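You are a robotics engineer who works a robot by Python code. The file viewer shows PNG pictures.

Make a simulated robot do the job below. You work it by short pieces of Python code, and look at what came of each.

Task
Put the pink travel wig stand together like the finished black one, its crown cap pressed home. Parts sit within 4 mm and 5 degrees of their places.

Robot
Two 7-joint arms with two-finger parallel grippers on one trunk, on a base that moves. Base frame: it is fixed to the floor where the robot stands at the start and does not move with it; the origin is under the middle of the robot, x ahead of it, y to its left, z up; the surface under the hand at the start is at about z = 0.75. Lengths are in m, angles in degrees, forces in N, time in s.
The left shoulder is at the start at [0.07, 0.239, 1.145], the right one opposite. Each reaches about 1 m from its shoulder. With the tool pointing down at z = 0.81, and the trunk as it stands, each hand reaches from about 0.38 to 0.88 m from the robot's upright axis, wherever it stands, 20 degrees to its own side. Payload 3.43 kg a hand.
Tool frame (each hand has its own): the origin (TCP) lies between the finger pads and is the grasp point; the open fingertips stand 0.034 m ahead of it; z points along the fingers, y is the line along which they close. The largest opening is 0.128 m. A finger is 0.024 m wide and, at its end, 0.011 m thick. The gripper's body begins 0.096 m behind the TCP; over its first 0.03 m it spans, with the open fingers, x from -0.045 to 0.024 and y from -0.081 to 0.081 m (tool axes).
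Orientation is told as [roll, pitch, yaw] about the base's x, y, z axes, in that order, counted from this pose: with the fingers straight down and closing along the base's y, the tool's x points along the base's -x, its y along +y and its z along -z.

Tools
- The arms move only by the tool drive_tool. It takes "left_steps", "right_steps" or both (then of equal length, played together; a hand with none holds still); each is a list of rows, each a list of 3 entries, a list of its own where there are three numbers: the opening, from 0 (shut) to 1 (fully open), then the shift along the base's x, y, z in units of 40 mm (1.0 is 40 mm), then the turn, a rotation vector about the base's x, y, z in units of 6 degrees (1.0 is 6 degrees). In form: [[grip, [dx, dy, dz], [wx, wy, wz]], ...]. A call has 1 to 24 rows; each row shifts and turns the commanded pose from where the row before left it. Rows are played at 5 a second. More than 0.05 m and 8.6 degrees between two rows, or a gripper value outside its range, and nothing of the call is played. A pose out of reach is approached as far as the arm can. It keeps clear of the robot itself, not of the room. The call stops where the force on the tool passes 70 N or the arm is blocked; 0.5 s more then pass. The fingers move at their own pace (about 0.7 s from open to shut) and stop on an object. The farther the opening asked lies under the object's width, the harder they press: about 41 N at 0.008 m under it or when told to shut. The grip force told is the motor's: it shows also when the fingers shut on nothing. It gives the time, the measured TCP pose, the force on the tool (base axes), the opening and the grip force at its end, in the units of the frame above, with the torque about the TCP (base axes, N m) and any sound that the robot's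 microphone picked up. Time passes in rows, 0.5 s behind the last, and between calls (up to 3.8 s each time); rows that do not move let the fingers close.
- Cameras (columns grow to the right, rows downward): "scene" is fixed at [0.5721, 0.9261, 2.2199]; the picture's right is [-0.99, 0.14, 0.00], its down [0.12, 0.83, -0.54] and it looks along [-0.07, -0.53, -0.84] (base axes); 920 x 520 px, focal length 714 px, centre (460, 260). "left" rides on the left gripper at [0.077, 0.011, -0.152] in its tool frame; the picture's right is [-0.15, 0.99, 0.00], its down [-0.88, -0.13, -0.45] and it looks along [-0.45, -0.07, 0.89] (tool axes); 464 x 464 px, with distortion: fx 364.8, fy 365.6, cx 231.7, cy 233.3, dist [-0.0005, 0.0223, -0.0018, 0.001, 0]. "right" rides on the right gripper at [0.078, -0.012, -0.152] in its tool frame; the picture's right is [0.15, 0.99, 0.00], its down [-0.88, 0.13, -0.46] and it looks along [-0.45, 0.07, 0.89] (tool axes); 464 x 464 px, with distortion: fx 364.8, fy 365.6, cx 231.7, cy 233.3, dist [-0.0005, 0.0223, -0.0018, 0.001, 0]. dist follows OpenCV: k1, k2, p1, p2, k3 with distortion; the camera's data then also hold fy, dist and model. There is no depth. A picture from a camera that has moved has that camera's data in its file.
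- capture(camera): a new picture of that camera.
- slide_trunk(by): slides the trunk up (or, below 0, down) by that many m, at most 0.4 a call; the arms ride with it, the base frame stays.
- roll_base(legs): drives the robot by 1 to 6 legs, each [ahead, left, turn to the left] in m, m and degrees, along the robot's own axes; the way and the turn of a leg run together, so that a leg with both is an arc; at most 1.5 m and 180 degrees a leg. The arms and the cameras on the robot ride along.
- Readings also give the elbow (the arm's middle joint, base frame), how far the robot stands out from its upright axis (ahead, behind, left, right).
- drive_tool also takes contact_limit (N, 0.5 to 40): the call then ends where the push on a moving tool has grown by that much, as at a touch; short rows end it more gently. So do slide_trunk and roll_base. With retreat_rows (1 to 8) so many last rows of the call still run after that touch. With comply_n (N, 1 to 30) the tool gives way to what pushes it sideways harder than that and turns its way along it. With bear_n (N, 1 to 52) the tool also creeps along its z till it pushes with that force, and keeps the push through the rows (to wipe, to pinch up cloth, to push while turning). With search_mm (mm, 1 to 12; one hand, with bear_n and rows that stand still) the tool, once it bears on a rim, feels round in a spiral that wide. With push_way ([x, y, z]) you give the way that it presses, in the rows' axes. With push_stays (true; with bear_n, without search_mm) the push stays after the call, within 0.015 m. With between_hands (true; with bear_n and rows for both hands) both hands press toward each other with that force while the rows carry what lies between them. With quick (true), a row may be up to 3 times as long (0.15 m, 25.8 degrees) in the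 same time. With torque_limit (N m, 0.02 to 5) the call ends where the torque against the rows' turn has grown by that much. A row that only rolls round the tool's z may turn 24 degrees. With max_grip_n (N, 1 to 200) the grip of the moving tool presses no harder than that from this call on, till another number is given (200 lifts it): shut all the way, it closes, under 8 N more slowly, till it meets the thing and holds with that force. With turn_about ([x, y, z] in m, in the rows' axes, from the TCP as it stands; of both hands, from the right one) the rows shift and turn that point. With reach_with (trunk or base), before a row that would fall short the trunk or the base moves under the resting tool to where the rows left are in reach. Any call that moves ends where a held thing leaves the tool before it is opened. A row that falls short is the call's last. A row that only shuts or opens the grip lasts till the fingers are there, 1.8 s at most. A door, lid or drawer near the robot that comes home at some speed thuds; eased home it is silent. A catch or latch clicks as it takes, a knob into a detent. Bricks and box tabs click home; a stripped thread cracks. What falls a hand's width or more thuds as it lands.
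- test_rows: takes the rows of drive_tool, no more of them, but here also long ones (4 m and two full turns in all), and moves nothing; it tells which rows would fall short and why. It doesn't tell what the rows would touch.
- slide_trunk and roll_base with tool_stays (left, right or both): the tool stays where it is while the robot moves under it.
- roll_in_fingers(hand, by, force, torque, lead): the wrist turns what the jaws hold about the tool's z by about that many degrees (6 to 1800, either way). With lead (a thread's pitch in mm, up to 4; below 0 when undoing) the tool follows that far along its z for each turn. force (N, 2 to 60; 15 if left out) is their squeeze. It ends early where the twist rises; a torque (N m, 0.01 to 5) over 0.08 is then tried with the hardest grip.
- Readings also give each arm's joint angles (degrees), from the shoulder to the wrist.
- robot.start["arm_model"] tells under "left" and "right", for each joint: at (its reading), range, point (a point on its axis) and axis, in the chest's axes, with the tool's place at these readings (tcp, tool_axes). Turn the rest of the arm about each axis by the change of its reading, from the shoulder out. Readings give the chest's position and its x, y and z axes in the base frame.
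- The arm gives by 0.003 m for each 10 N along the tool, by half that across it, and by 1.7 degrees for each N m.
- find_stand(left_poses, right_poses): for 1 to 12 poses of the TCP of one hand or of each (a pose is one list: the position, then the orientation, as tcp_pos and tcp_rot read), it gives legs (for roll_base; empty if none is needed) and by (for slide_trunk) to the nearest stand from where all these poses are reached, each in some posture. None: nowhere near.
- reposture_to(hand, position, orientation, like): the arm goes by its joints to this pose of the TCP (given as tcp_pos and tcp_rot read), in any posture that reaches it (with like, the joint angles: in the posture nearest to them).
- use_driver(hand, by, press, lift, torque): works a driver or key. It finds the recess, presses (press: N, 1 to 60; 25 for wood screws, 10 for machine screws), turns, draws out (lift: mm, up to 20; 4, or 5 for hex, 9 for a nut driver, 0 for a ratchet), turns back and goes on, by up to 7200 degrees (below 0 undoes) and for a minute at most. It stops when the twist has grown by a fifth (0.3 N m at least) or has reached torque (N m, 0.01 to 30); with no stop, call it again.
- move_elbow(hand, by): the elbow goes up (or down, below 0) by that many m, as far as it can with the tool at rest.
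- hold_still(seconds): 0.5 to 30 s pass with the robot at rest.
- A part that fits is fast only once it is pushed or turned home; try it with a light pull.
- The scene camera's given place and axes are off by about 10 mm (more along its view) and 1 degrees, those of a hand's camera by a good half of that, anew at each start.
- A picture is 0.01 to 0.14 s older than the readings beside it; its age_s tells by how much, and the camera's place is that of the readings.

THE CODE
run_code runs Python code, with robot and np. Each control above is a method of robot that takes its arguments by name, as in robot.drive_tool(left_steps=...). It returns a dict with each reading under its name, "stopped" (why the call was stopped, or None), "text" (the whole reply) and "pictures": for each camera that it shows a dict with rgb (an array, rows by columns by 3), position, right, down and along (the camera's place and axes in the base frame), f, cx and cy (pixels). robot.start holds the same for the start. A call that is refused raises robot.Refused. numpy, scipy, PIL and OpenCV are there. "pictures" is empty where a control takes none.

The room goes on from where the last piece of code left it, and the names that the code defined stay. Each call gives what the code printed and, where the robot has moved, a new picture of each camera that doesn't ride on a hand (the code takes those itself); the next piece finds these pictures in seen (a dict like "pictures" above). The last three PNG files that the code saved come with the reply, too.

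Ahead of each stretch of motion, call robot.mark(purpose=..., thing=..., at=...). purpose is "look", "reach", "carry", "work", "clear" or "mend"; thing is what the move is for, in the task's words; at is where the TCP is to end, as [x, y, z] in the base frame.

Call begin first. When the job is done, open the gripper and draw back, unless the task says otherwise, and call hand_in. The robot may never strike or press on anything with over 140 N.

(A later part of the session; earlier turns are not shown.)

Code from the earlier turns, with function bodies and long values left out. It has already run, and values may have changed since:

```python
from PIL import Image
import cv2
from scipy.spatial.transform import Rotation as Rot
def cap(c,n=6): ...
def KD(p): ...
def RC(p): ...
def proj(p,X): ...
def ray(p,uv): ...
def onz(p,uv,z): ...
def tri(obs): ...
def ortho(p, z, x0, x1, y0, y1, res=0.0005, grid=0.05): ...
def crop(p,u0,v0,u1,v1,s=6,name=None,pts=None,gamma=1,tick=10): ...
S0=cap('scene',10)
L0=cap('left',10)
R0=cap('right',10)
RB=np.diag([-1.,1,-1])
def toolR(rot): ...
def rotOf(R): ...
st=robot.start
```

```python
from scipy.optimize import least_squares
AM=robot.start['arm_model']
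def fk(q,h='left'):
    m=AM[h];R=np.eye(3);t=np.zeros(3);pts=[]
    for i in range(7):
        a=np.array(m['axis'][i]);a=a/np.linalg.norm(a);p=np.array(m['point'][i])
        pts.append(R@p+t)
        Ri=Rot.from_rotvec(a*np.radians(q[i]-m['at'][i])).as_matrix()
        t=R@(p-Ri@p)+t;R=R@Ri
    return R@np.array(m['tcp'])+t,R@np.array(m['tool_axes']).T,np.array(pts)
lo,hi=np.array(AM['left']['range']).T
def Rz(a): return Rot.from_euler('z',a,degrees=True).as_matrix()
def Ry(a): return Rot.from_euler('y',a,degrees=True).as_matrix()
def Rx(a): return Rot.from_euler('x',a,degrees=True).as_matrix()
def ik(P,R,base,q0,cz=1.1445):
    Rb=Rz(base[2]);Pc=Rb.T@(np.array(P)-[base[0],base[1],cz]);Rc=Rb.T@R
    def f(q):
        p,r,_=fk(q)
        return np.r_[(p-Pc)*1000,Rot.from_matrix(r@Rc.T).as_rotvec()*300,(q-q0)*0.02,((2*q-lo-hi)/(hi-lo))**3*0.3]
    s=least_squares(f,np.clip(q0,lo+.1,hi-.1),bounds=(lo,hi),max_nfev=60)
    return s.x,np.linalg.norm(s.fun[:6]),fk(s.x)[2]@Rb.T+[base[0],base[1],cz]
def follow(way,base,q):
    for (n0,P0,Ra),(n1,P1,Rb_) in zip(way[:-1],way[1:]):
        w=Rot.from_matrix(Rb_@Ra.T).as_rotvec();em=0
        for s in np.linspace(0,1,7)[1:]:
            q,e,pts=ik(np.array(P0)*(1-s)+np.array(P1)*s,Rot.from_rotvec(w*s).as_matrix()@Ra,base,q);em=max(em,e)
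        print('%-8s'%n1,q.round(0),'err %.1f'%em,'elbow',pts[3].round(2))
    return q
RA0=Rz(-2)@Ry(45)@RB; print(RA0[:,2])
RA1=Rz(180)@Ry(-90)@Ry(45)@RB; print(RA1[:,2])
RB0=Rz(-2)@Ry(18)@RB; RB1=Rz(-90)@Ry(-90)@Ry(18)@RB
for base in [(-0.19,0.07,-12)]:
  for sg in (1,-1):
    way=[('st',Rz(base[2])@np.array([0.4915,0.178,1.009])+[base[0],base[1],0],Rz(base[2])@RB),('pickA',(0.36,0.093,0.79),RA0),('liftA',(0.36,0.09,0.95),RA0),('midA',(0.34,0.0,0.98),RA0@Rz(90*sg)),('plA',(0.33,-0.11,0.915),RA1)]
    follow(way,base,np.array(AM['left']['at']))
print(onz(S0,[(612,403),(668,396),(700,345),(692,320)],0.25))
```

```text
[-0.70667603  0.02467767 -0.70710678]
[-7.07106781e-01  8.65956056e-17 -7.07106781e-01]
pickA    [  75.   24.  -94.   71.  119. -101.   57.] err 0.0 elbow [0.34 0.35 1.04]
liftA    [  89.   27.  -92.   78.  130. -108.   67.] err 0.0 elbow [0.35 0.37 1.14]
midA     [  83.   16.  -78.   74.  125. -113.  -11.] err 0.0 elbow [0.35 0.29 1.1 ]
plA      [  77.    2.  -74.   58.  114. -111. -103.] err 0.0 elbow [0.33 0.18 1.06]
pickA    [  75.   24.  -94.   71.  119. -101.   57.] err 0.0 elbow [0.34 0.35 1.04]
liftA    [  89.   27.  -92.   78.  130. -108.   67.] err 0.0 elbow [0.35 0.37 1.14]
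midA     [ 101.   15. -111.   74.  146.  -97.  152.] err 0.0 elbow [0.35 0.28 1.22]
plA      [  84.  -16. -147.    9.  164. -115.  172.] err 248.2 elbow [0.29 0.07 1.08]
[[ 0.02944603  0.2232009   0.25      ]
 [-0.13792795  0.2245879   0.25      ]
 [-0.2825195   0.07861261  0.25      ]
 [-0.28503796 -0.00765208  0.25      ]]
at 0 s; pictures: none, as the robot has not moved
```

```python
def rows_from(poses,g=1.0):
    out=[]
    for i,((P0,Ra),(P1,Rb_)) in enumerate(zip(poses[:-1],poses[1:])):
        gi=g[i] if hasattr(g,'__len__') else g
        out.append([float(gi),((np.array(P1)-np.array(P0))/0.04).tolist(),(Rot.from_matrix(Rb_@Ra.T).as_rotvec(degrees=True)/6).tolist()])
    return out
def emu(way,base,dz=0,g=0.5):
    Rb=Rz(base[2])
    poses=[(np.array(st['left_tcp_pos']),toolR(st['left_tcp_rot']))]+[(Rb.T@(np.array(P)-[base[0],base[1],dz]),Rb.T@R) for n,P,R in way]
    r=robot.test_rows(left_steps=rows_from(poses,g))
    print(base,dz,r['text'])
RR=Rz(45)@RB
way=[('pickA',(0.36,0.093,0.79),RA0),('liftA',(0.36,0.09,0.93),RA0),('midA',(0.35,0.0,0.96),RA0@Rz(90)),('hov',(0.33,-0.11,0.95),RA1),('plA',(0.33,-0.11,0.915),RA1),
('back',(0.38,-0.11,0.95),RA1),('mid',(0.43,0.1,0.92),Ry(30)@RB@Rz(90)),('preB',(0.37,0.267,0.85),RB0),('pickB',(0.35,0.267,0.79),RB0),('liftB',(0.35,0.267,0.92),RB0),('hiB',(0.33,0.0,1.16),RB1),('ovB',(0.317,-0.09,1.16),RB1),('plB',(0.317,-0.09,0.905),RB1),('backB',(0.317,0.03,0.92),RB1),('preR',(0.59,0.0,0.88),RR),('ring',(0.593,0.0,0.785),RR),('up',(0.52,-0.0,1.16),RR),('ovR',(0.275,-0.068,1.16),RR),('plR',(0.275,-0.068,1.05),RR),('upR',(0.275,-0.068,1.17),RR),('c1',(0.44,-0.27,1.12),Rz(-45)@RB),('cap',(0.42,-0.27,0.785),Rz(-45)@RB),('c2',(0.42,-0.27,1.17),Rz(-45)@RB),('c3',(0.317,-0.11,1.14),Rz(-45)@RB)]
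print([(i+1,w[0]) for i,w in enumerate(way)])
for base,dz in [((-0.19,0.07,-12),0),((-0.19,0.07,-20),0),((-0.19,0.07,-20),0.1)]:
    emu(way,base,dz)
```

```text
[(1, 'pickA'), (2, 'liftA'), (3, 'midA'), (4, 'hov'), (5, 'plA'), (6, 'back'), (7, 'mid'), (8, 'preB'), (9, 'pickB'), (10, 'liftB'), (11, 'hiB'), (12, 'ovB'), (13, 'plB'), (14, 'backB'), (15, 'preR'), (16, 'ring'), (17, 'up'), (18, 'ovR'), (19, 'plR'), (20, 'upR'), (21, 'c1'), (22, 'cap'), (23, 'c2'), (24, 'c3')]
Traceback (most recent call last):
  File "code7", line 18, in <module>
    emu(way,base,dz)
    ~~~^^^^^^^^^^^^^
  File "code7", line 11, in emu
    r=robot.test_rows(left_steps=rows_from(poses,g))
Refused: row 23 goes too far
at 0 s; pictures: scene
```

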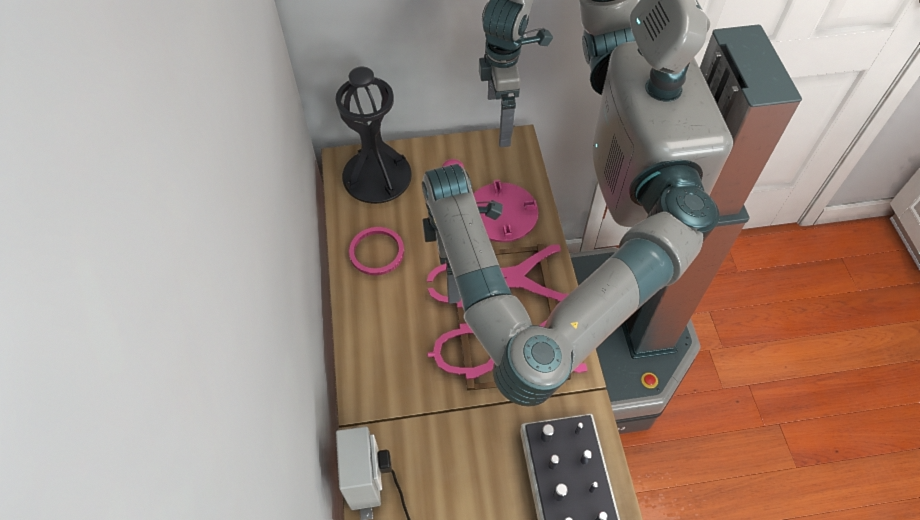

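```python
for base,dz in [((-0.19,0.07,-12),0),((-0.19,0.07,-20),0),((-0.19,0.07,-20),0.1)]:
    emu(way[:16],base,dz)
    emu(way[14:],base,dz)
```

```text
(-0.19, 0.07, -12) 0 every row is in reach
(-0.19, 0.07, -12) 0 left hand would fall short: row 7, 8, 9 (row 7: the arm would meet the robot's body; short by 0.028 m and 9.0 degrees; another posture of the arm reaches the last pose; with reach_with the robot looks for a place from which the rows are in reach)
(-0.19, 0.07, -20) 0 every row is in reach
(-0.19, 0.07, -20) 0 every row is in reach
(-0.19, 0.07, -20) 0.1 every row is in reach
(-0.19, 0.07, -20) 0.1 every row is in reach
at 0 s; pictures: scene
```

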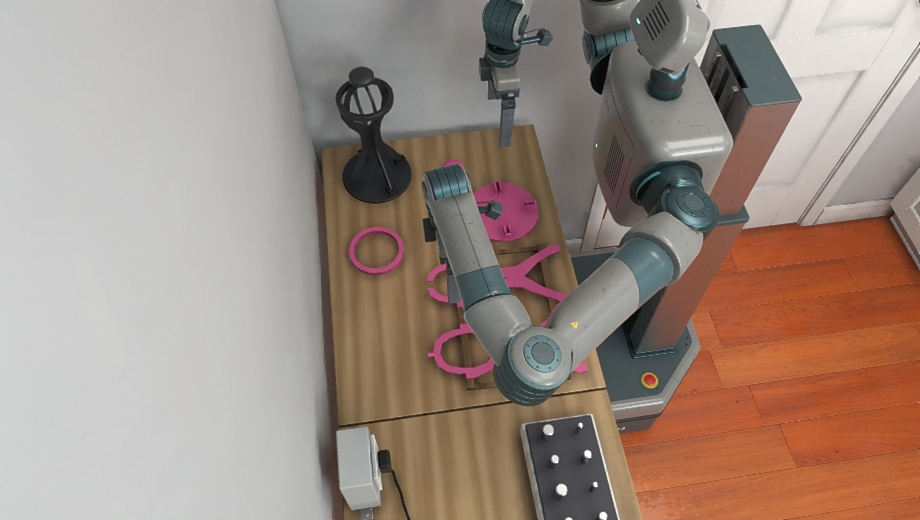

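```python
def moved(p,base):
    q=dict(p);Rb=Rz(base[2])
    q['position']=Rb@p['position']+[base[0],base[1],0]
    for k in('right','down','along'): q[k]=Rb@p[k]
    return q
sock=np.array([[0.317+a,-0.11+b,0.77] for a,b in((.075,0),(-.075,0),(0,.075),(0,-.075))]+[[0.317,-0.11,0.9],[0.317,-0.11,1.03],[0.317,-0.11,1.11]])
for base in [(-0.19,0.07,-20),(-0.19,0.10,-20),(-0.18,0.11,-20)]:
    print(base,moved(R0,base)['position'].round(3),proj(moved(R0,base),sock).round().tolist())
    print('  left',proj(moved(L0,base),[(0.2,0.02,.77),(0.2,.35,.77),(0.55,.26,.77),(0.35,0.267,.77),(0.35,0.095,.77)]).round().tolist())
emu(way[:16],(-0.18,0.11,-20));emu(way[14:],(-0.18,0.11,-20))
crop(S0,560,200,760,460,5,'a.png',gamma=0.7)
```

```text
(-0.19, 0.07, -20) [ 0.005 -0.151  1.247] [[304.0, 302.0], [292.0, 220.0], [348.0, 255.0], [250.0, 272.0], [316.0, 320.0], [346.0, 417.0], [379.0, 522.0]]
  left [[118.0, 27.0], [503.0, -254.0], [462.0, 217.0], [424.0, 44.0], [261.0, 133.0]]
(-0.19, 0.1, -20) [ 0.005 -0.121  1.247] [[286.0, 305.0], [272.0, 224.0], [328.0, 259.0], [231.0, 275.0], [291.0, 324.0], [313.0, 421.0], [336.0, 526.0]]
  left [[93.0, 44.0], [453.0, -214.0], [436.0, 228.0], [393.0, 62.0], [236.0, 146.0]]
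(-0.18, 0.11, -20) [ 0.015 -0.111  1.247] [[279.0, 301.0], [264.0, 219.0], [321.0, 254.0], [224.0, 271.0], [282.0, 319.0], [300.0, 416.0], [320.0, 520.0]]
  left [[78.0, 39.0], [436.0, -222.0], [426.0, 225.0], [380.0, 57.0], [223.0, 142.0]]
(-0.18, 0.11, -20) 0 every row is in reach
(-0.18, 0.11, -20) 0 left hand would fall short: row 7, 9 (row 7: joint 2 at its end (1 is at the shoulder); short by 0.012 m and 4.0 degrees; another posture of the arm reaches the last pose; with reach_with the robot looks for a place from which the rows are in reach)
at 0 s; pictures: scene, a.png
```

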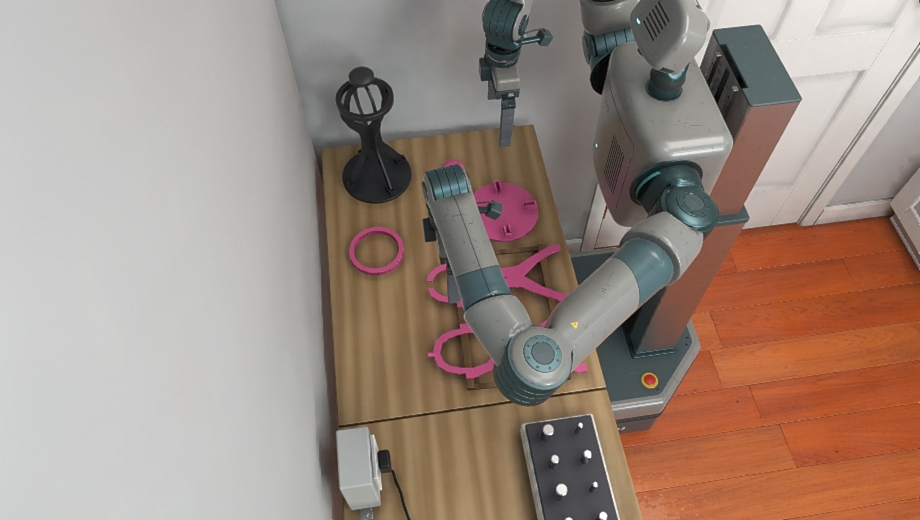

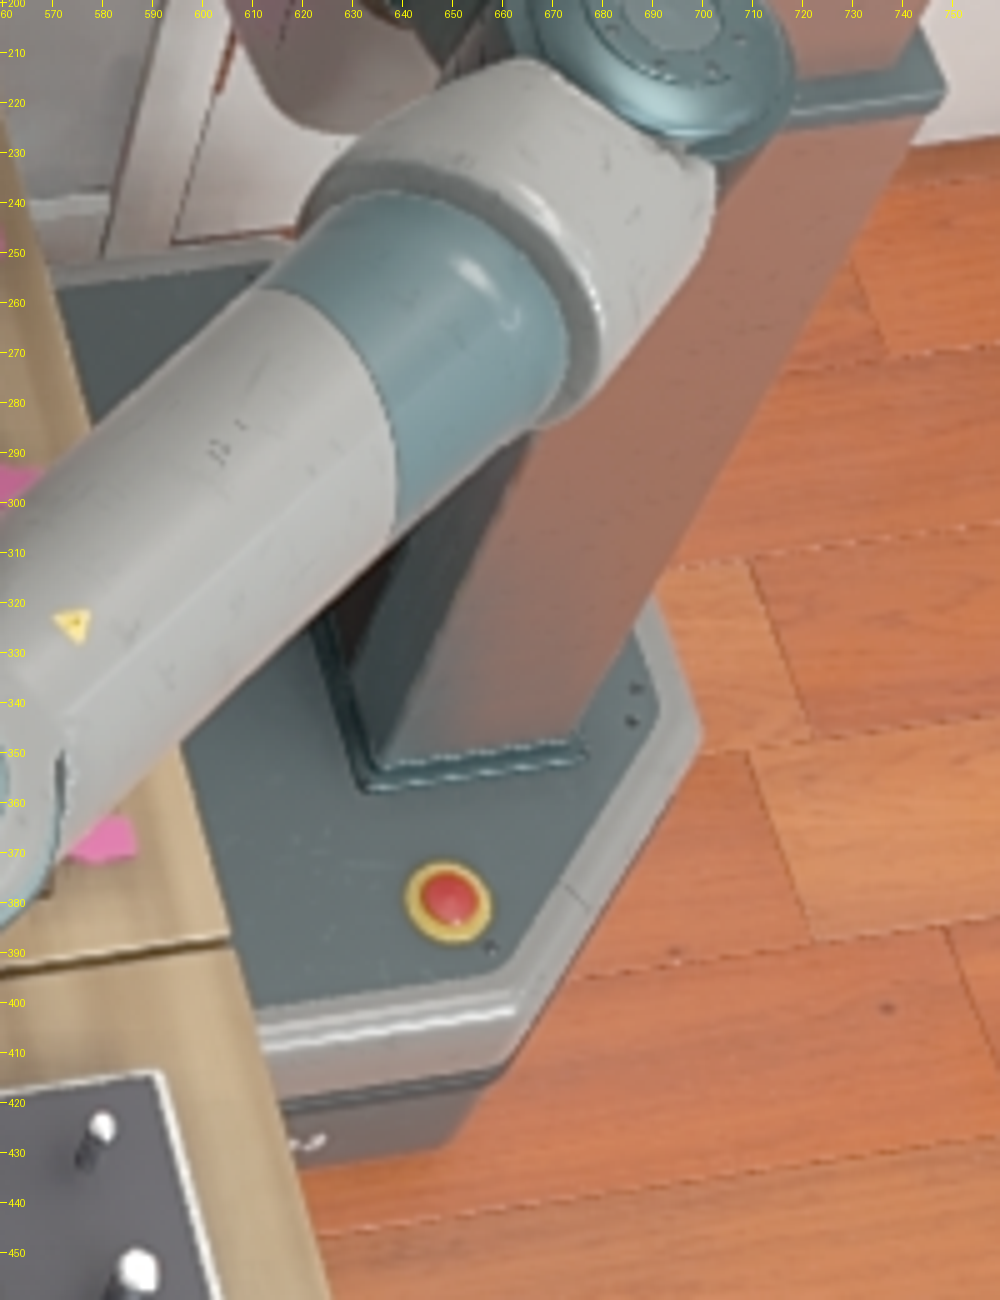

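```python
robot.mark(purpose="reach",thing="pink panel with the open top",at=[0.333,0.10,1.01])
r=robot.roll_base(legs=[[-0.205,0.064,-20]])
print(r['text']);last=r
def shot(h,n=8):
    p=cap(h,n)
    if h!='scene':
        p['T']=np.array(last[h+'_tcp_pos']);p['R']=toolR(last[h+'_tcp_rot']);p['w']=last[h+'_grip_width']
    p['hand']=h
    return p
S0['hand']='scene'
S1=shot('scene');L1=shot('left');R1=shot('right')
for p in (L1,R1): print((p['position']-p['T'])@p['R'], (RC(p)@p['R']).round(4))
crop(S1,320,110,620,410,4,'a.png',tick=20)
crop(L1,0,0,464,340,3,'b.png',tick=20)
crop(R1,0,100,464,380,3,'c.png',tick=20)
```

```text
time: 2.1
left_tcp_pos: [0.3309, 0.1001, 1.0111]
left_tcp_rot: [-0.1, 0.1, -19.7]
left_ft_force: [-0.3, 1.2, -1.1]
left_torque: [-0.03, -0.02, 0.02]
left_grip_width: 0.1281
left_grasp_force: 0.0
left_joint angles: [100.0, 42.1, -84.9, 122.2, 102.5, -95.9, 81.1]
left_elbow: [0.3602, 0.4328, 1.2037]
right_tcp_pos: [0.0816, -0.137, 1.0949]
right_tcp_rot: [0.0, -0.1, -19.9]
right_ft_force: [-0.6, -0.3, 0.8]
right_torque: [-0.03, -0.01, 0.01]
right_grip_width: 0.1279
right_grasp_force: 0.0
right_joint angles: [169.9, 14.2, -144.4, 138.8, -25.5, 43.8, -126.7]
right_elbow: [-0.1433, -0.2647, 1.5554]
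trunk travel left (down, up): [-0.625, 0.315]
robot x, y, heading: [-0.1906, 0.0994, -20.1]
stands out: [0.535, 0.299, 0.575, 0.406]
chest position: [-0.1875, 0.0982, 1.1446]
chest axes: [[0.9404, -0.34, -0.0019], [0.34, 0.9404, -0.0007], [0.0021, 0.0, 1.0]]
[ 0.07877617  0.01134856 -0.15228278] [[-1.492e-01  9.888e-01  2.000e-04]
 [-8.795e-01 -1.326e-01 -4.571e-01]
 [-4.520e-01 -6.830e-02  8.894e-01]]
[ 0.07698616 -0.01222489 -0.1522346 ] [[ 1.457e-01  9.893e-01  2.000e-04]
 [-8.802e-01  1.297e-01 -4.566e-01]
 [-4.517e-01  6.640e-02  8.897e-01]]
at 2 s; pictures: scene, a.png, b.png, c.png
```

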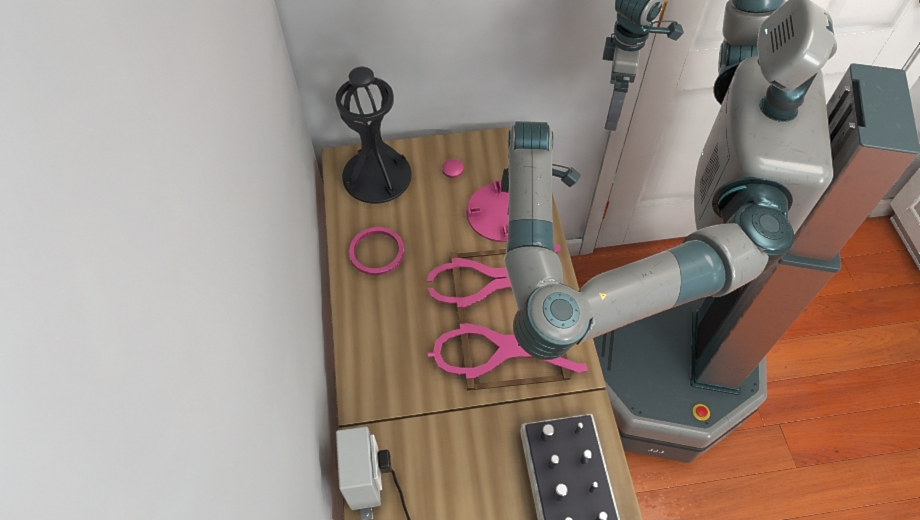

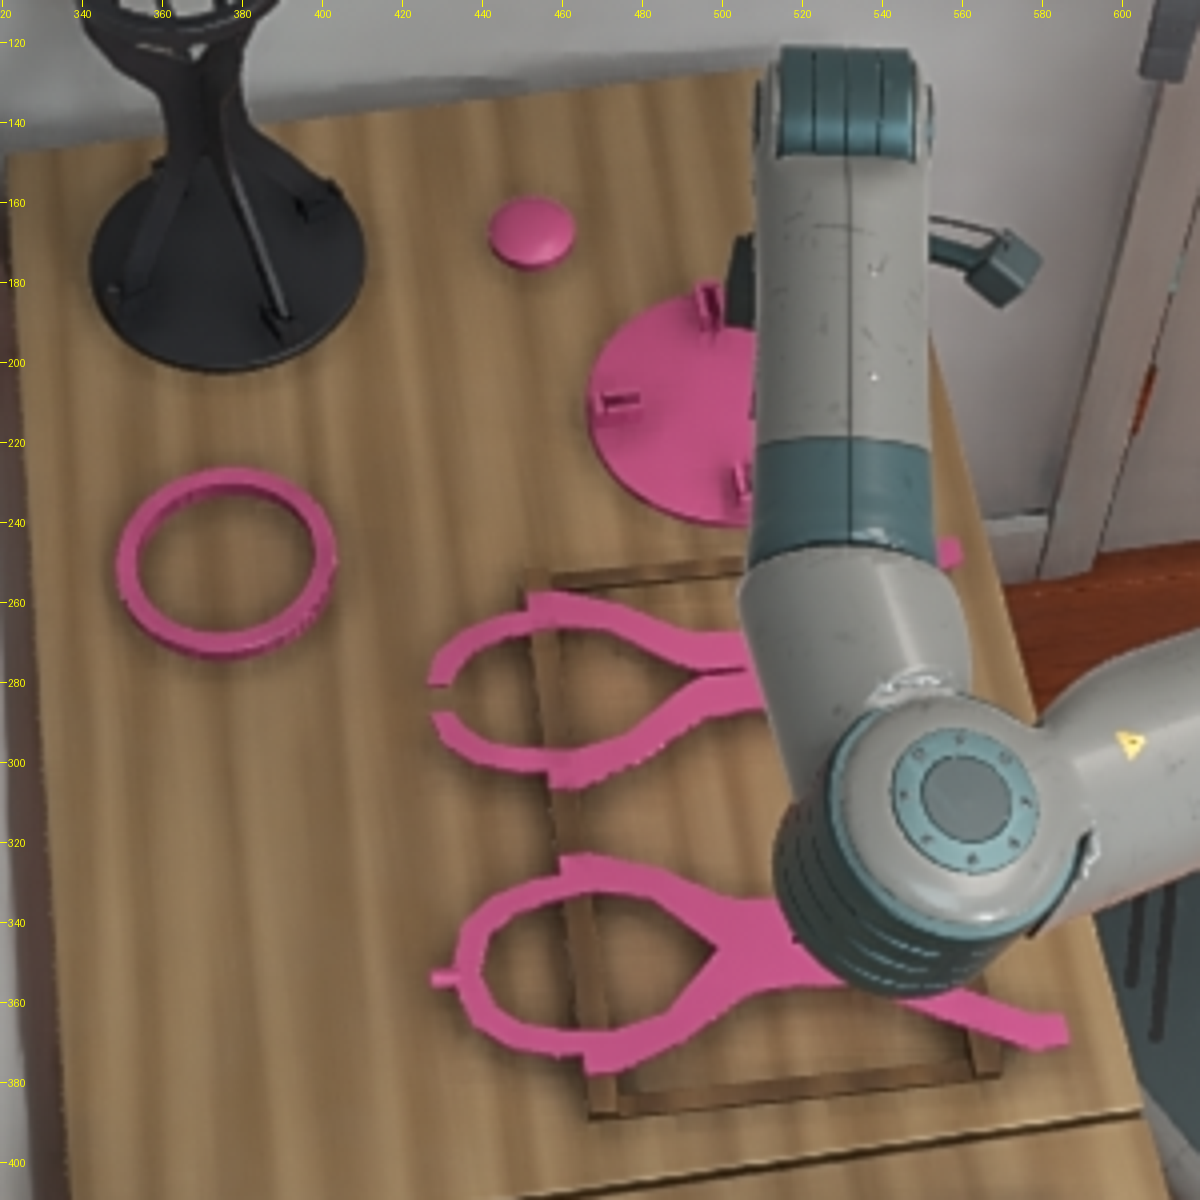

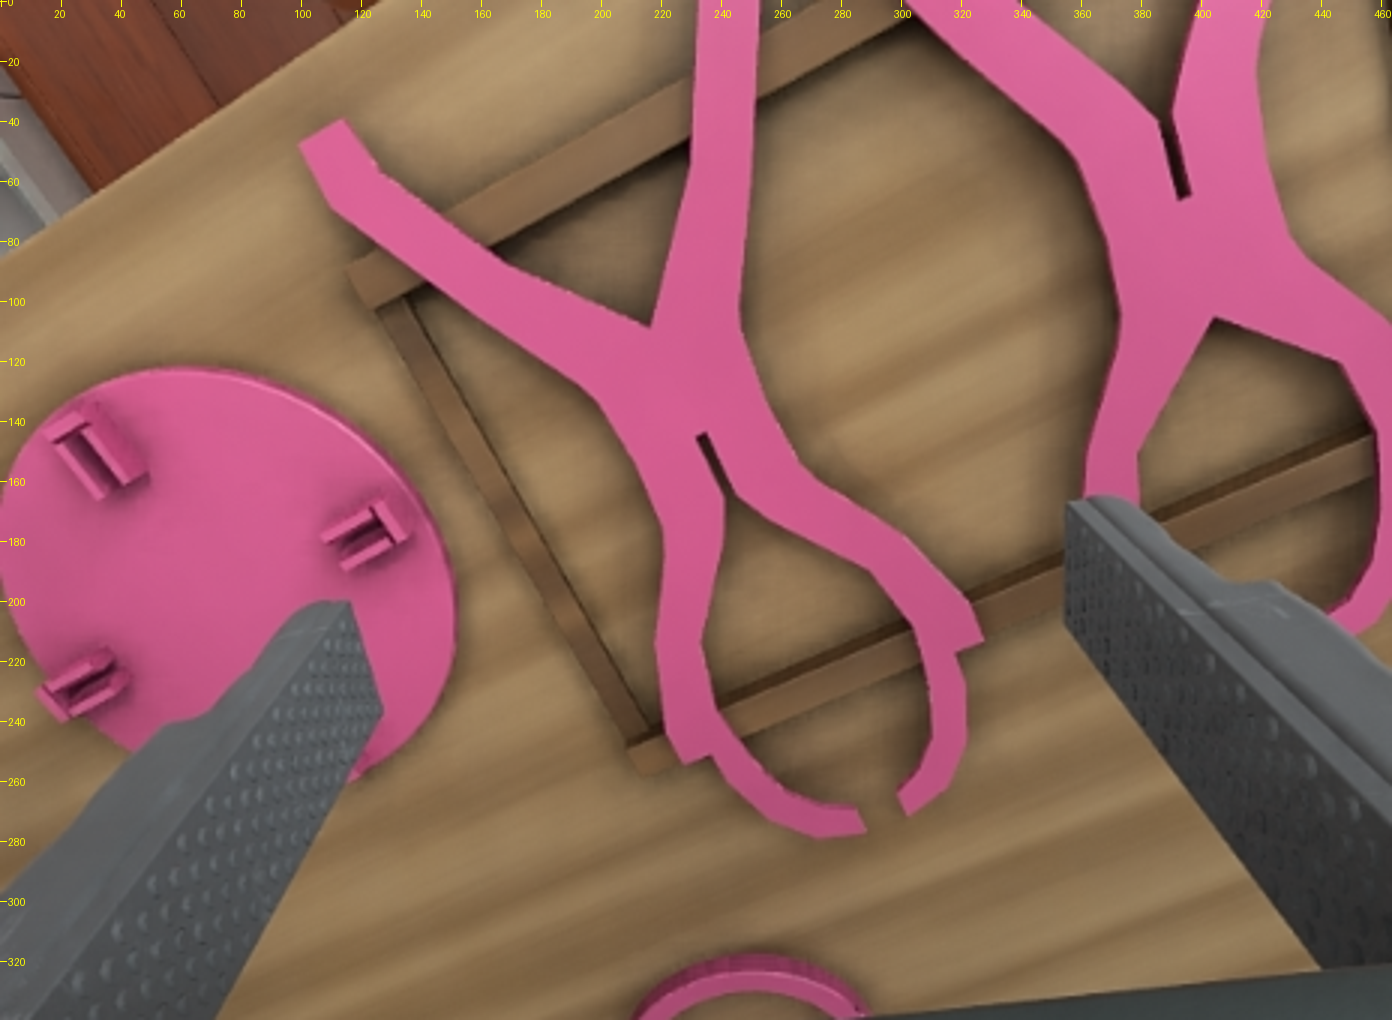

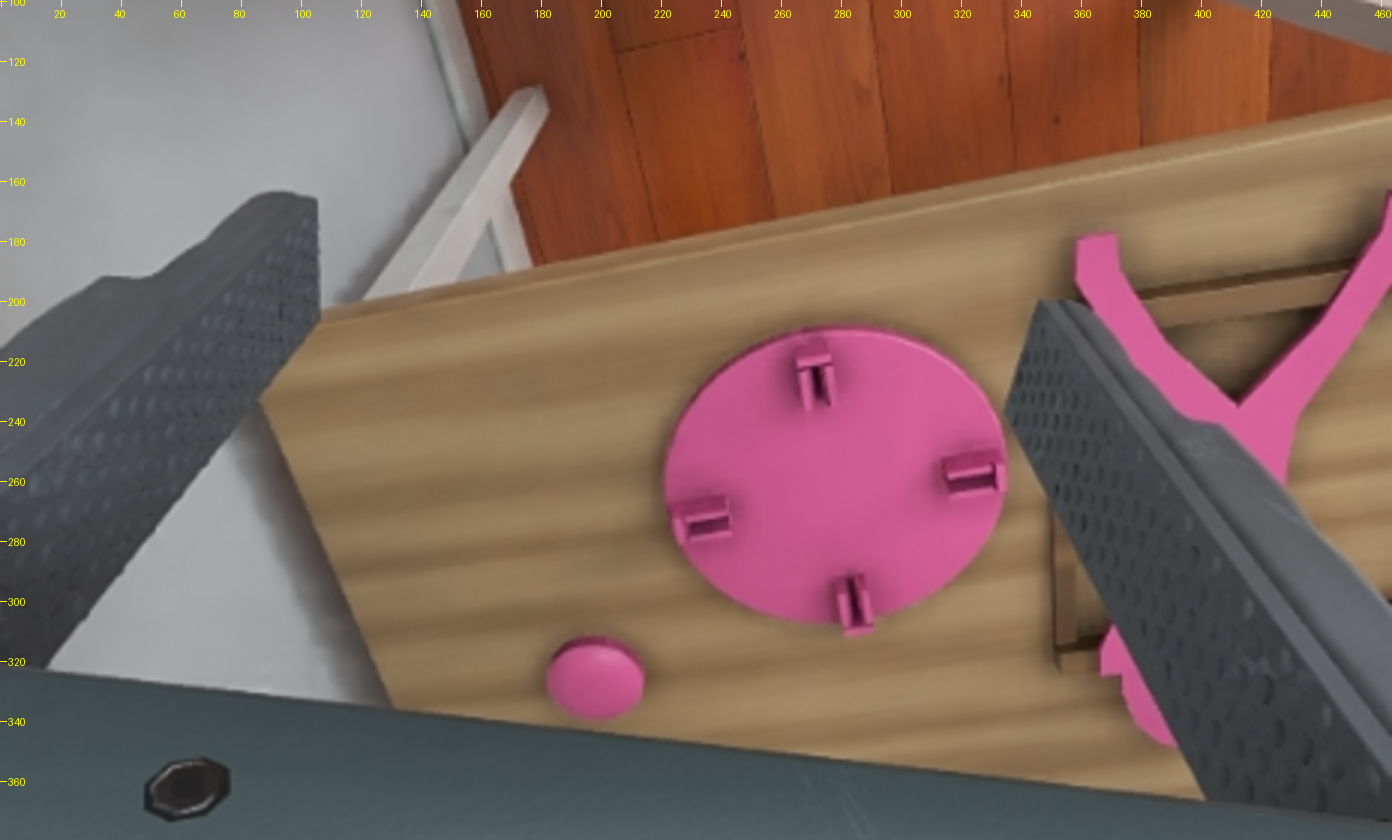

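```python
from scipy import ndimage as ndi
def pinkness(p):
    a=p['rgbf'];return (a[...,0]+a[...,2])/2-a[...,1]
def edgepts(p,step=2):
    k=pinkness(p);a=p['rgbf']
    m=((k/(a.sum(2)/3+10))>0.24).astype(np.uint8)
    cs,_=cv2.findContours(m,cv2.RETR_LIST,cv2.CHAIN_APPROX_NONE)
    P=np.vstack([c[::step,0] for c in cs if len(c)>12]).astype(float)
    ks=ndi.gaussian_filter(k,1.2);gy,gx=np.gradient(ks)
    n=np.c_[gx[P[:,1].astype(int),P[:,0].astype(int)],gy[P[:,1].astype(int),P[:,0].astype(int)]];n/=np.linalg.norm(n,axis=1,keepdims=True)+1e-9
    ts=np.linspace(-3.5,3,27)
    Q=P[:,None]+ts[None,:,None]*n[:,None]
    v=ndi.map_coordinates(k,[Q[...,1],Q[...,0]],order=1,mode='nearest')
    out=[]
    for i in range(len(P)):
        lo_,hi_=v[i,:4].mean(),v[i,-4:].mean()
        if lo_>15 or hi_-lo_<25: continue
        th=(lo_+hi_)/2;j=np.argmax(v[i]>th)
        if j==0: continue
        t=ts[j-1]+(th-v[i,j-1])/(v[i,j]-v[i,j-1])*(ts[1]-ts[0])
        q=P[i]+t*n[i]
        if 3<q[0]<k.shape[1]-4 and 3<q[1]<k.shape[0]-4: out.append(q)
    return np.array(out)
for p in (S0,S1,L0,L1,R0,R1): p['E']=edgepts(p);print(len(p['E']))
def loc(P,o,yaw): 
    d=(P-o)@Rz(yaw);return d
va=[(99,48),(109.5,69),(198,132),(210,153),(220,176),(217.5,215),(220,242),(227,254.5),(236,251),(241,259),(256,272),(271,278.5),(288.5,277),(284,269),(269,266),(258,261),(238,236),(233,214),(241,166),(231,145),(216,108.5),(168,87),(124,56),(114,39),(327,212.5),(301.5,271.5)]
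X=onz(L1,va,0.765)
top=(X[7]+X[24])/2;cr=X[20];yaw=np.degrees(np.arctan2(*(top-cr)[[1,0]]));print(top,cr,yaw)
l=loc(X,cr,yaw);h0=l[0,0];print(h0);print((np.c_[-l[:,1],l[:,0]-h0]*1000).round(1).tolist())
ortho(L1,0.765,0.19,0.56,-0.01,0.34,0.00033,grid=0.02).save('a.png')
```

```text
590
648
881
1128
911
387
[0.46668326 0.08686757 0.765     ] [0.30395081 0.09471194 0.765     ] -2.759752423511802
-0.09874144162047055
[[77.7, 0.0], [79.1, 19.7], [28.2, 111.9], [26.9, 137.7], [28.6, 166.0], [52.8, 208.0], [66.4, 242.2], [66.4, 262.1], [53.9, 262.4], [53.1, 275.7], [43.8, 301.9], [30.2, 319.6], [8.6, 327.2], [9.3, 313.2], [25.0, 300.7], [34.8, 287.7], [42.6, 244.2], [35.5, 214.8], [2.2, 165.7], [2.2, 139.7], [-0.0, 98.7], [34.8, 59.1], [59.6, 16.2], [60.2, -0.2], [-66.4, 261.3], [-9.7, 326.5]]
at 2 s; pictures: a.png
```

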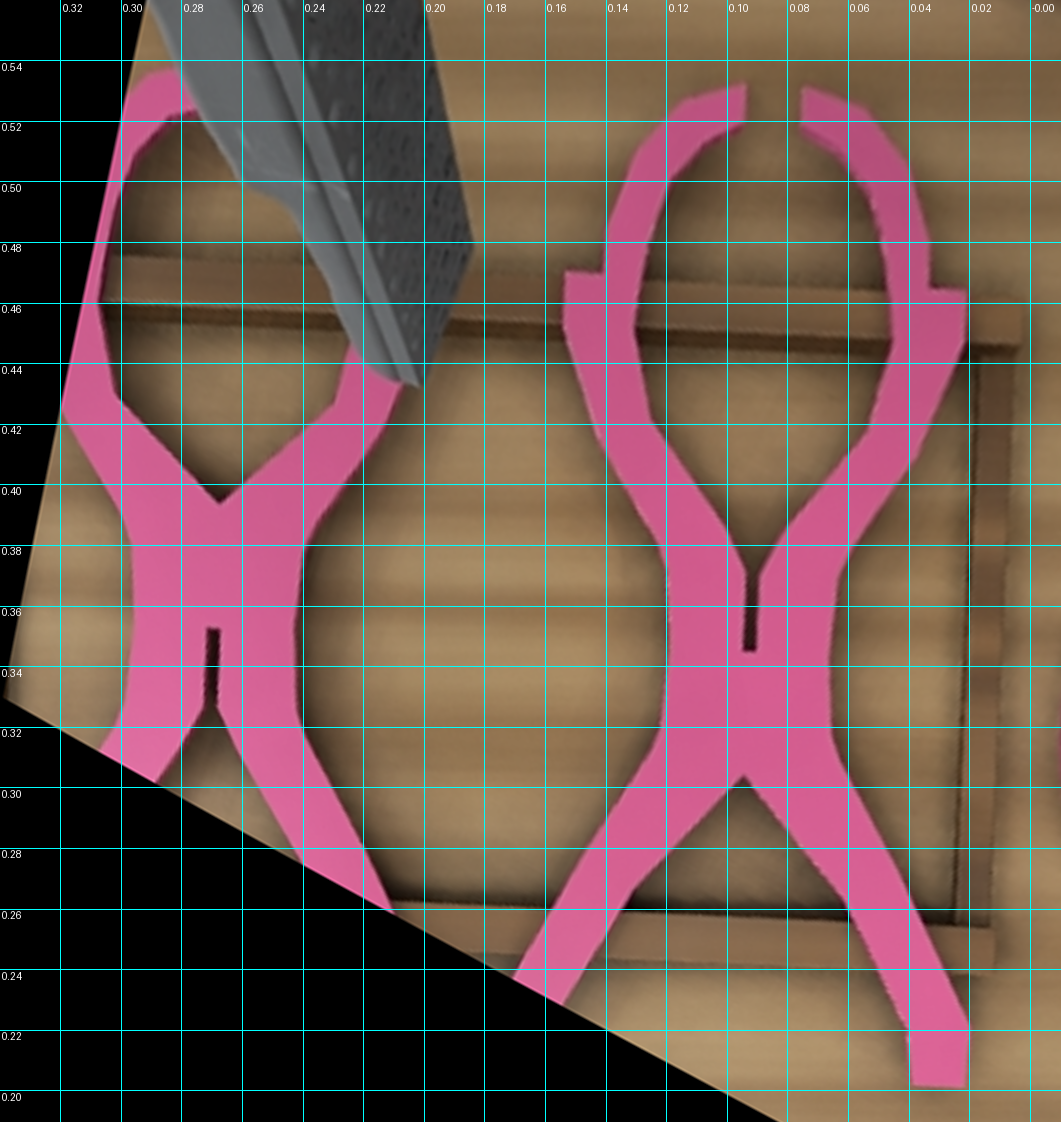

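```python
for p in (L0,L1,R0,R1): print(p['position'],p['along'],p['right'])
def sdpoly(P,V):
    A=V;B=np.roll(V,-1,0);e=B-A
    w=P[:,None]-A[None];t=np.clip((w*e).sum(2)/((e*e).sum(1)+1e-18),0,1)
    d=np.linalg.norm(w-t[...,None]*e,axis=2).min(1)
    c=((A[None,:,1]>P[:,None,1])!=(B[None,:,1]>P[:,None,1]))&(P[:,None,0]<A[None,:,0]+(P[:,None,1]-A[None,:,1])*e[None,:,0]/(e[None,:,1]+1e-18))
    return np.where(c.sum(1)%2==1,-d,d)
OUT=np.array([[60.2,0],[77.7,0],[79.1,19.7],[28.2,111.9],[26.9,137.7],[28.6,166],[52.8,208],[66.4,242.2],[66.4,262],[53.9,262],[53.1,275.7],[43.8,301.9],[30.2,319.6]])
AIN=np.array([[9,327],[9.3,313.2],[25,304],[36,287.7],[42.6,262],[43,244.2],[35.5,214.8],[10,180],[2.2,165.7],[2.2,139.7],[0,98.7],[34.8,59.1],[59.6,16.2]])
BOUT=np.array([[0,330],[2.2,139.7],[2.2,114],[34.8,59.1],[59.6,16.2]])
BIN=np.array([[0,316],[22,307],[35,289],[41,265],[43,244],[35.5,214.8],[0,181]])
M=np.array([-1,1])
def polyA(OUT,AIN):
    h=np.vstack([AIN[-2:],OUT,AIN[:-3]])
    return [np.vstack([h,(h*M)[::-1],AIN[-3:-2]*[0,1]])]
def polyB(OUT,BOUT,BIN):
    h=np.vstack([BOUT[1:],OUT]);i=BIN[1:-1]
    return [np.vstack([h,BOUT[:1]*[0,1],(h*M)[::-1]]),np.vstack([BIN[:1]*[0,1],i,BIN[-1:]*[0,1],(i*M)[::-1]])]
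def corr(p,c,v=None):
    q=dict(p);R=RC(p);c=np.array(c)+(0 if v is None else np.array(v))
    q['position']=p['position']+c[:3]/1000@R
    Rn=Rot.from_rotvec(c[3:],degrees=True).as_matrix()@R
    q['right'],q['down'],q['along']=Rn
    return q
# panel frame: columns of F = (u, h, n); O = middle between feet, mid-plane
def sdpanel(q,uv,O,F,polys,th=3.5):
    d=ray(q,uv)@F;c=(q['position']-O)@F*1000;best=None
    for n in(-th/2,th/2):
        t=(n-c[2])/d[:,2];P=c[:2]+d[:,:2]*t[:,None]
        s=sdpoly(P,polys[0])
        if len(polys)>1: s=np.maximum(s,-sdpoly(P,polys[1]))
        s=s/np.abs(t)*q['f'];best=s if best is None else np.minimum(best,s)
    return best
def flatF(yaw): return Rz(yaw)@np.array([[0,1,0],[-1,0,0],[0,0,1.]])
def sdcyl(q,uv,cx,cy,z0,z1,r,ri=None):
    d=ray(q,uv);best=None
    for z in np.linspace(z0,z1,4):
        t=(z-q['position'][2])/d[:,2];P=q['position'][:2]+d[:,:2]*t[:,None]
        rr=np.linalg.norm(P-[cx,cy],axis=1);s=rr-r
        if ri: s=np.maximum(s,ri-rr)
        s=s/np.abs(t)*q['f'];best=s if best is None else np.minimum(best,s)
    return best
class Par:
    def __init__(s): s.v={};s.pr={};s.sg={}
    def add(s,k,v,sg): s.v[k]=np.array(v,float);s.pr[k]=np.array(v,float);s.sg[k]=np.broadcast_to(np.array(sg,float),s.v[k].shape).copy()
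    def solve(s,keys,blocks,it=8):
        # blocks: list of (fn(v), deps)
        idx={};n=0
        for k in keys: idx[k]=n;n+=s.v[k].size
        for _ in range(it):
            H=np.zeros((n,n));g=np.zeros(n);rs=[]
            for k in keys:
                sl=slice(idx[k],idx[k]+s.v[k].size);w=1/s.sg[k].ravel()**2
                H[sl,sl]+=np.diag(w);g[sl]+=w*(s.v[k]-s.pr[k]).ravel()
            for fn,deps in blocks:
                r0=fn(s.v);rs.append(r0);cols=[];J=[]
                if len(r0)==0: continue
                for k in deps:
                    if k not in idx: continue
                    a=s.v[k].reshape(-1)
                    for i in range(a.size):
                        a[i]+=0.01;J.append((fn(s.v)-r0)/0.01);a[i]-=0.01;cols.append(idx[k]+i)
                if not cols: continue
                J=np.array(J).T;w=1/(1+(r0/getattr(fn,'c',0.7))**2)
                H[np.ix_(cols,cols)]+=J.T@(J*w[:,None]);g[cols]+=J.T@(w*r0)
            dx=-np.linalg.solve(H,g)
            for k in keys: s.v[k]+=dx[idx[k]:idx[k]+s.v[k].size].reshape(s.v[k].shape)
        sd=np.sqrt(np.diag(np.linalg.inv(H)));s.sd={k:sd[idx[k]:idx[k]+s.v[k].size] for k in keys}
        return rs
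PP=Par()
PP.add('left',np.zeros(6),[3.5]*3+[.4]*3);PP.add('right',np.zeros(6),[3.5]*3+[.4]*3);PP.add('scene',np.zeros(6),[8,8,15,.8,.8,.8])
sgO=np.full(OUT.shape,2.);sgO[:2,1]=0.01
PP.add('OUT',OUT,sgO);PP.add('AIN',AIN,2);PP.add('BOUT',BOUT,2);PP.add('BIN',BIN,2)
PP.add('A',[205.3,99.5,-2.76],10);PP.add('B',[213,276,-2.76],10);PP.add('zp',[763.,3.5],[10,.5])
PP.add('zt',[750.],5);PP.add('disc',[316,-110,89,6],[10,10,5,2]);PP.add('ring',[637,-37,66,54,14],[10,10,5,5,4])
PP.add('fing',[64.5,34,12],[1.0,0.7,0.3]);PP.add('bias',[0.,0,0],0.3)
views={}
def addview(n,p):
    views[n]=p;p['name']=n;PP.add(n,np.zeros(6),[0.6]*3+[0.1]*3 if p['hand']!='scene' else 1e-3)
for n in 'S0 S1 L0 L1 R0 R1'.split(): addview(n,globals()[n])
def C(p,v=None):
    v=v or PP.v;return corr(p,v[p['hand']],v.get(p.get('name')))
HI=dict(left=0,right=1,scene=2)
def sdobj(o,p,uv,v):
    q=C(p,v)
    if o in 'AB':
        pl=polyA(v['OUT'],v['AIN']) if o=='A' else polyB(v['OUT'],v['BOUT'],v['BIN'])
        s=sdpanel(q,uv,np.r_[v[o][:2],v['zp'][0]]/1000,flatF(v[o][2]),pl,v['zp'][1])
    else:
        a=v[o]/1000;zt=v['zt'][0]/1000
        s=sdcyl(q,uv,a[0],a[1],zt,zt+a[3],a[2]) if o=='disc' else sdcyl(q,uv,a[0],a[1],zt,zt+a[4],a[2],a[3])
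    return s-v['bias'][HI[p['hand']]]
DEP=dict(A=['A','OUT','AIN','zp'],B=['B','OUT','BOUT','BIN','zp'],disc=['disc','zt'],ring=['ring','zt'])
def eblock(o,p,tol,sig=1.0):
    uv=p['E'][np.abs(sdobj(o,p,p['E'],PP.v))<tol]
    if len(uv)<8: return None
    return (lambda v: sdobj(o,p,uv,v)/sig),DEP[o]+[p['hand'],p['name'],'bias']
# coarse scene correction from hand-picked points
pp=[((0.4697,0.1532,0.765),(456.5,306.5)),((0.531,0.0745,0.765),(426.3,280.7)),((0.304,0.0947,0.765),(524,275.3)),((0.2015,0.022,0.765),(558.7,243.5)),((0.394,0.2675,0.765),(498.5,346.5))]
f=lambda v:(proj(C(S0,v),[a for a,b in pp])-np.array([b for a,b in pp])).ravel();f.c=100
print(PP.solve(['scene'],[(f,['scene'])]))
for p in views.values(): p['objs']=['A','B','disc','ring']
def bundle(tols=(3,1.5),extra=[],it=4,keys=None):
    for tol in tols:
        bl=[(n,o,eblock(o,p,tol)) for n,p in views.items() for o in p['objs']];bl=[b for b in bl if b[2]]
        rs=PP.solve(keys or list(PP.v),[b[2] for b in bl]+extra,it)
    print([(b[0],b[1],len(r),round(float(np.sqrt((r**2).mean())),2)) for b,r in zip(bl,rs)])
    return rs[len(bl):]
def show(keys):
    for k in keys: print(k,PP.v[k].round(2).tolist(),'+-',PP.sd[k].round(2).tolist() if k in PP.sd and PP.v[k].size<8 else '')
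import time;t=time.time()
bundle((6,3,1.5));print(time.time()-t)
show(PP.v)
```

```text
[0.4139 0.1896 1.1626] [ 0.4501 -0.0664 -0.8905] [ 0.1437  0.9896 -0.0012]
[0.2609 0.1375 1.1635] [ 0.4005 -0.2177 -0.8901] [ 0.4737  0.8806 -0.0021]
[ 0.259  -0.1411  1.2474] [ 0.4509  0.0676 -0.89  ] [-0.1462  0.9893  0.0011]
[ 0.0048 -0.1222  1.247 ] [ 0.4488 -0.0919 -0.8889] [ 1.998e-01  9.799e-01 -4.000e-04]
[array([ 0.64629584, -0.27924975,  0.10313693, -0.281136  , -0.86920993,
       -0.11984975,  0.22135233,  0.63243138, -0.08488503,  0.14321503])]
[('S0', 'A', 150, 0.35), ('S0', 'B', 122, 0.31), ('S0', 'disc', 66, 0.31), ('S0', 'ring', 130, 0.3), ('S1', 'A', 161, 0.24), ('S1', 'B', 204, 0.27), ('S1', 'disc', 47, 0.41), ('S1', 'ring', 130, 0.3), ('L0', 'A', 365, 0.18), ('L0', 'B', 340, 0.19), ('L0', 'disc', 14, 0.39), ('L0', 'ring', 129, 0.34), ('L1', 'A', 529, 0.2), ('L1', 'B', 278, 0.24), ('L1', 'disc', 145, 0.22), ('L1', 'ring', 79, 0.27), ('R0', 'A', 379, 0.2), ('R0', 'B', 72, 0.25), ('R0', 'disc', 210, 0.18), ('R0', 'ring', 182, 0.33), ('R1', 'A', 152, 0.33), ('R1', 'disc', 147, 0.16)]
29.226806163787842
left [-1.38, 0.69, -0.84, 0.17, 0.05, 0.39] +- [1.74, 1.88, 2.09, 0.11, 0.13, 0.17]
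right [4.72, 0.29, 1.73, 0.21, 0.23, 0.06] +- [1.96, 2.21, 2.19, 0.12, 0.14, 0.17]
scene [-5.72, 0.9, 10.26, 0.66, -0.28, -0.49] +- [3.53, 2.67, 3.45, 0.07, 0.12, 0.16]
OUT [[60.07, -0.0], [76.84, -0.0], [78.2, 21.02], [28.37, 111.89], [25.98, 138.53], [28.34, 169.08], [52.29, 207.51], [66.08, 244.3], [66.08, 261.86], [53.86, 262.42], [53.13, 276.69], [45.02, 301.96], [30.11, 319.76]] +- 
AIN [[9.67, 326.51], [9.68, 314.12], [25.04, 304.02], [35.36, 288.39], [41.05, 262.08], [42.74, 244.32], [35.92, 214.74], [9.66, 180.13], [2.11, 165.76], [2.32, 139.7], [0.0, 99.4], [34.75, 59.8], [58.18, 17.21]] +- 
BOUT [[0.0, 329.54], [2.47, 139.7], [2.11, 113.19], [34.63, 58.99], [58.98, 15.91]] +- 
BIN [[0.0, 313.68], [22.51, 306.47], [34.64, 290.74], [40.78, 265.17], [42.96, 244.52], [36.04, 214.75], [0.0, 180.18]] +- 
A [205.83, 95.09, -2.18] +- [1.77, 1.71, 0.18]
B [212.44, 270.71, -2.08] +- [1.68, 1.7, 0.19]
zp [766.48, 3.08] +- [2.26, 0.29]
zt [750.94] +- [2.28]
disc [318.81, -109.07, 89.58, 6.13] +- [2.06, 1.86, 0.27, 0.63]
ring [640.74, -36.59, 65.33, 54.25, 12.87] +- [2.1, 2.17, 0.26, 0.32, 0.53]
fing [64.5, 34.0, 12.0] +- [1.0, 0.7, 0.3]
bias [0.04, -0.01, 0.11] +- [0.15, 0.13, 0.09]
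S0 [0.0, 0.0, -0.0, 0.0, -0.0, -0.0] +- [0.0, 0.0, 0.0, 0.0, 0.0, 0.0]
S1 [-0.0, -0.0, 0.0, -0.0, 0.0, 0.0] +- [0.0, 0.0, 0.0, 0.0, 0.0, 0.0]
L0 [0.15, -0.22, -0.45, -0.05, 0.03, -0.02] +- [0.54, 0.53, 0.47, 0.08, 0.08, 0.07]
L1 [-0.19, 0.24, 0.42, 0.06, -0.03, 0.05] +- [0.54, 0.53, 0.47, 0.08, 0.08, 0.07]
R0 [0.03, 0.12, 0.16, 0.07, 0.07, -0.01] +- [0.56, 0.55, 0.52, 0.08, 0.08, 0.08]
R1 [0.11, -0.11, -0.11, -0.05, -0.06, 0.02] +- [0.56, 0.56, 0.53, 0.08, 0.08, 0.08]
at 2 s; pictures: none, as the robot has not moved
```

```python
def tile(ims,name,nc=2):
    w=max(i.width for i in ims);h=max(i.height for i in ims);nr=-(-len(ims)//nc)
    I=Image.new('RGB',(w*nc,h*nr))
    for k,i in enumerate(ims): I.paste(i,((k%nc)*w,(k//nc)*h))
    I.save(name)
tile([crop(L1,85,190,145,250,10,tick=5),crop(L1,340,157,400,217,10,tick=5),crop(L0,30,320,90,380,10,tick=5),crop(L1,404,280,464,340,10,tick=5)],'a.png')
tile([crop(R0,70,157,130,217,10,tick=5),crop(R1,320,190,380,250,10,tick=5),crop(R1,0,280,60,340,10,tick=5),crop(R1,370,320,430,380,10,tick=5)],'b.png')
tile([crop(L1,5,125,65,175,10,tick=5),crop(L1,90,155,150,205,10,tick=5),crop(L1,0,205,60,255,10,tick=5),crop(R1,170,300,230,350,10,tick=5)],'c.png')
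```

```text
at 2 s; pictures: a.png, b.png, c.png
```

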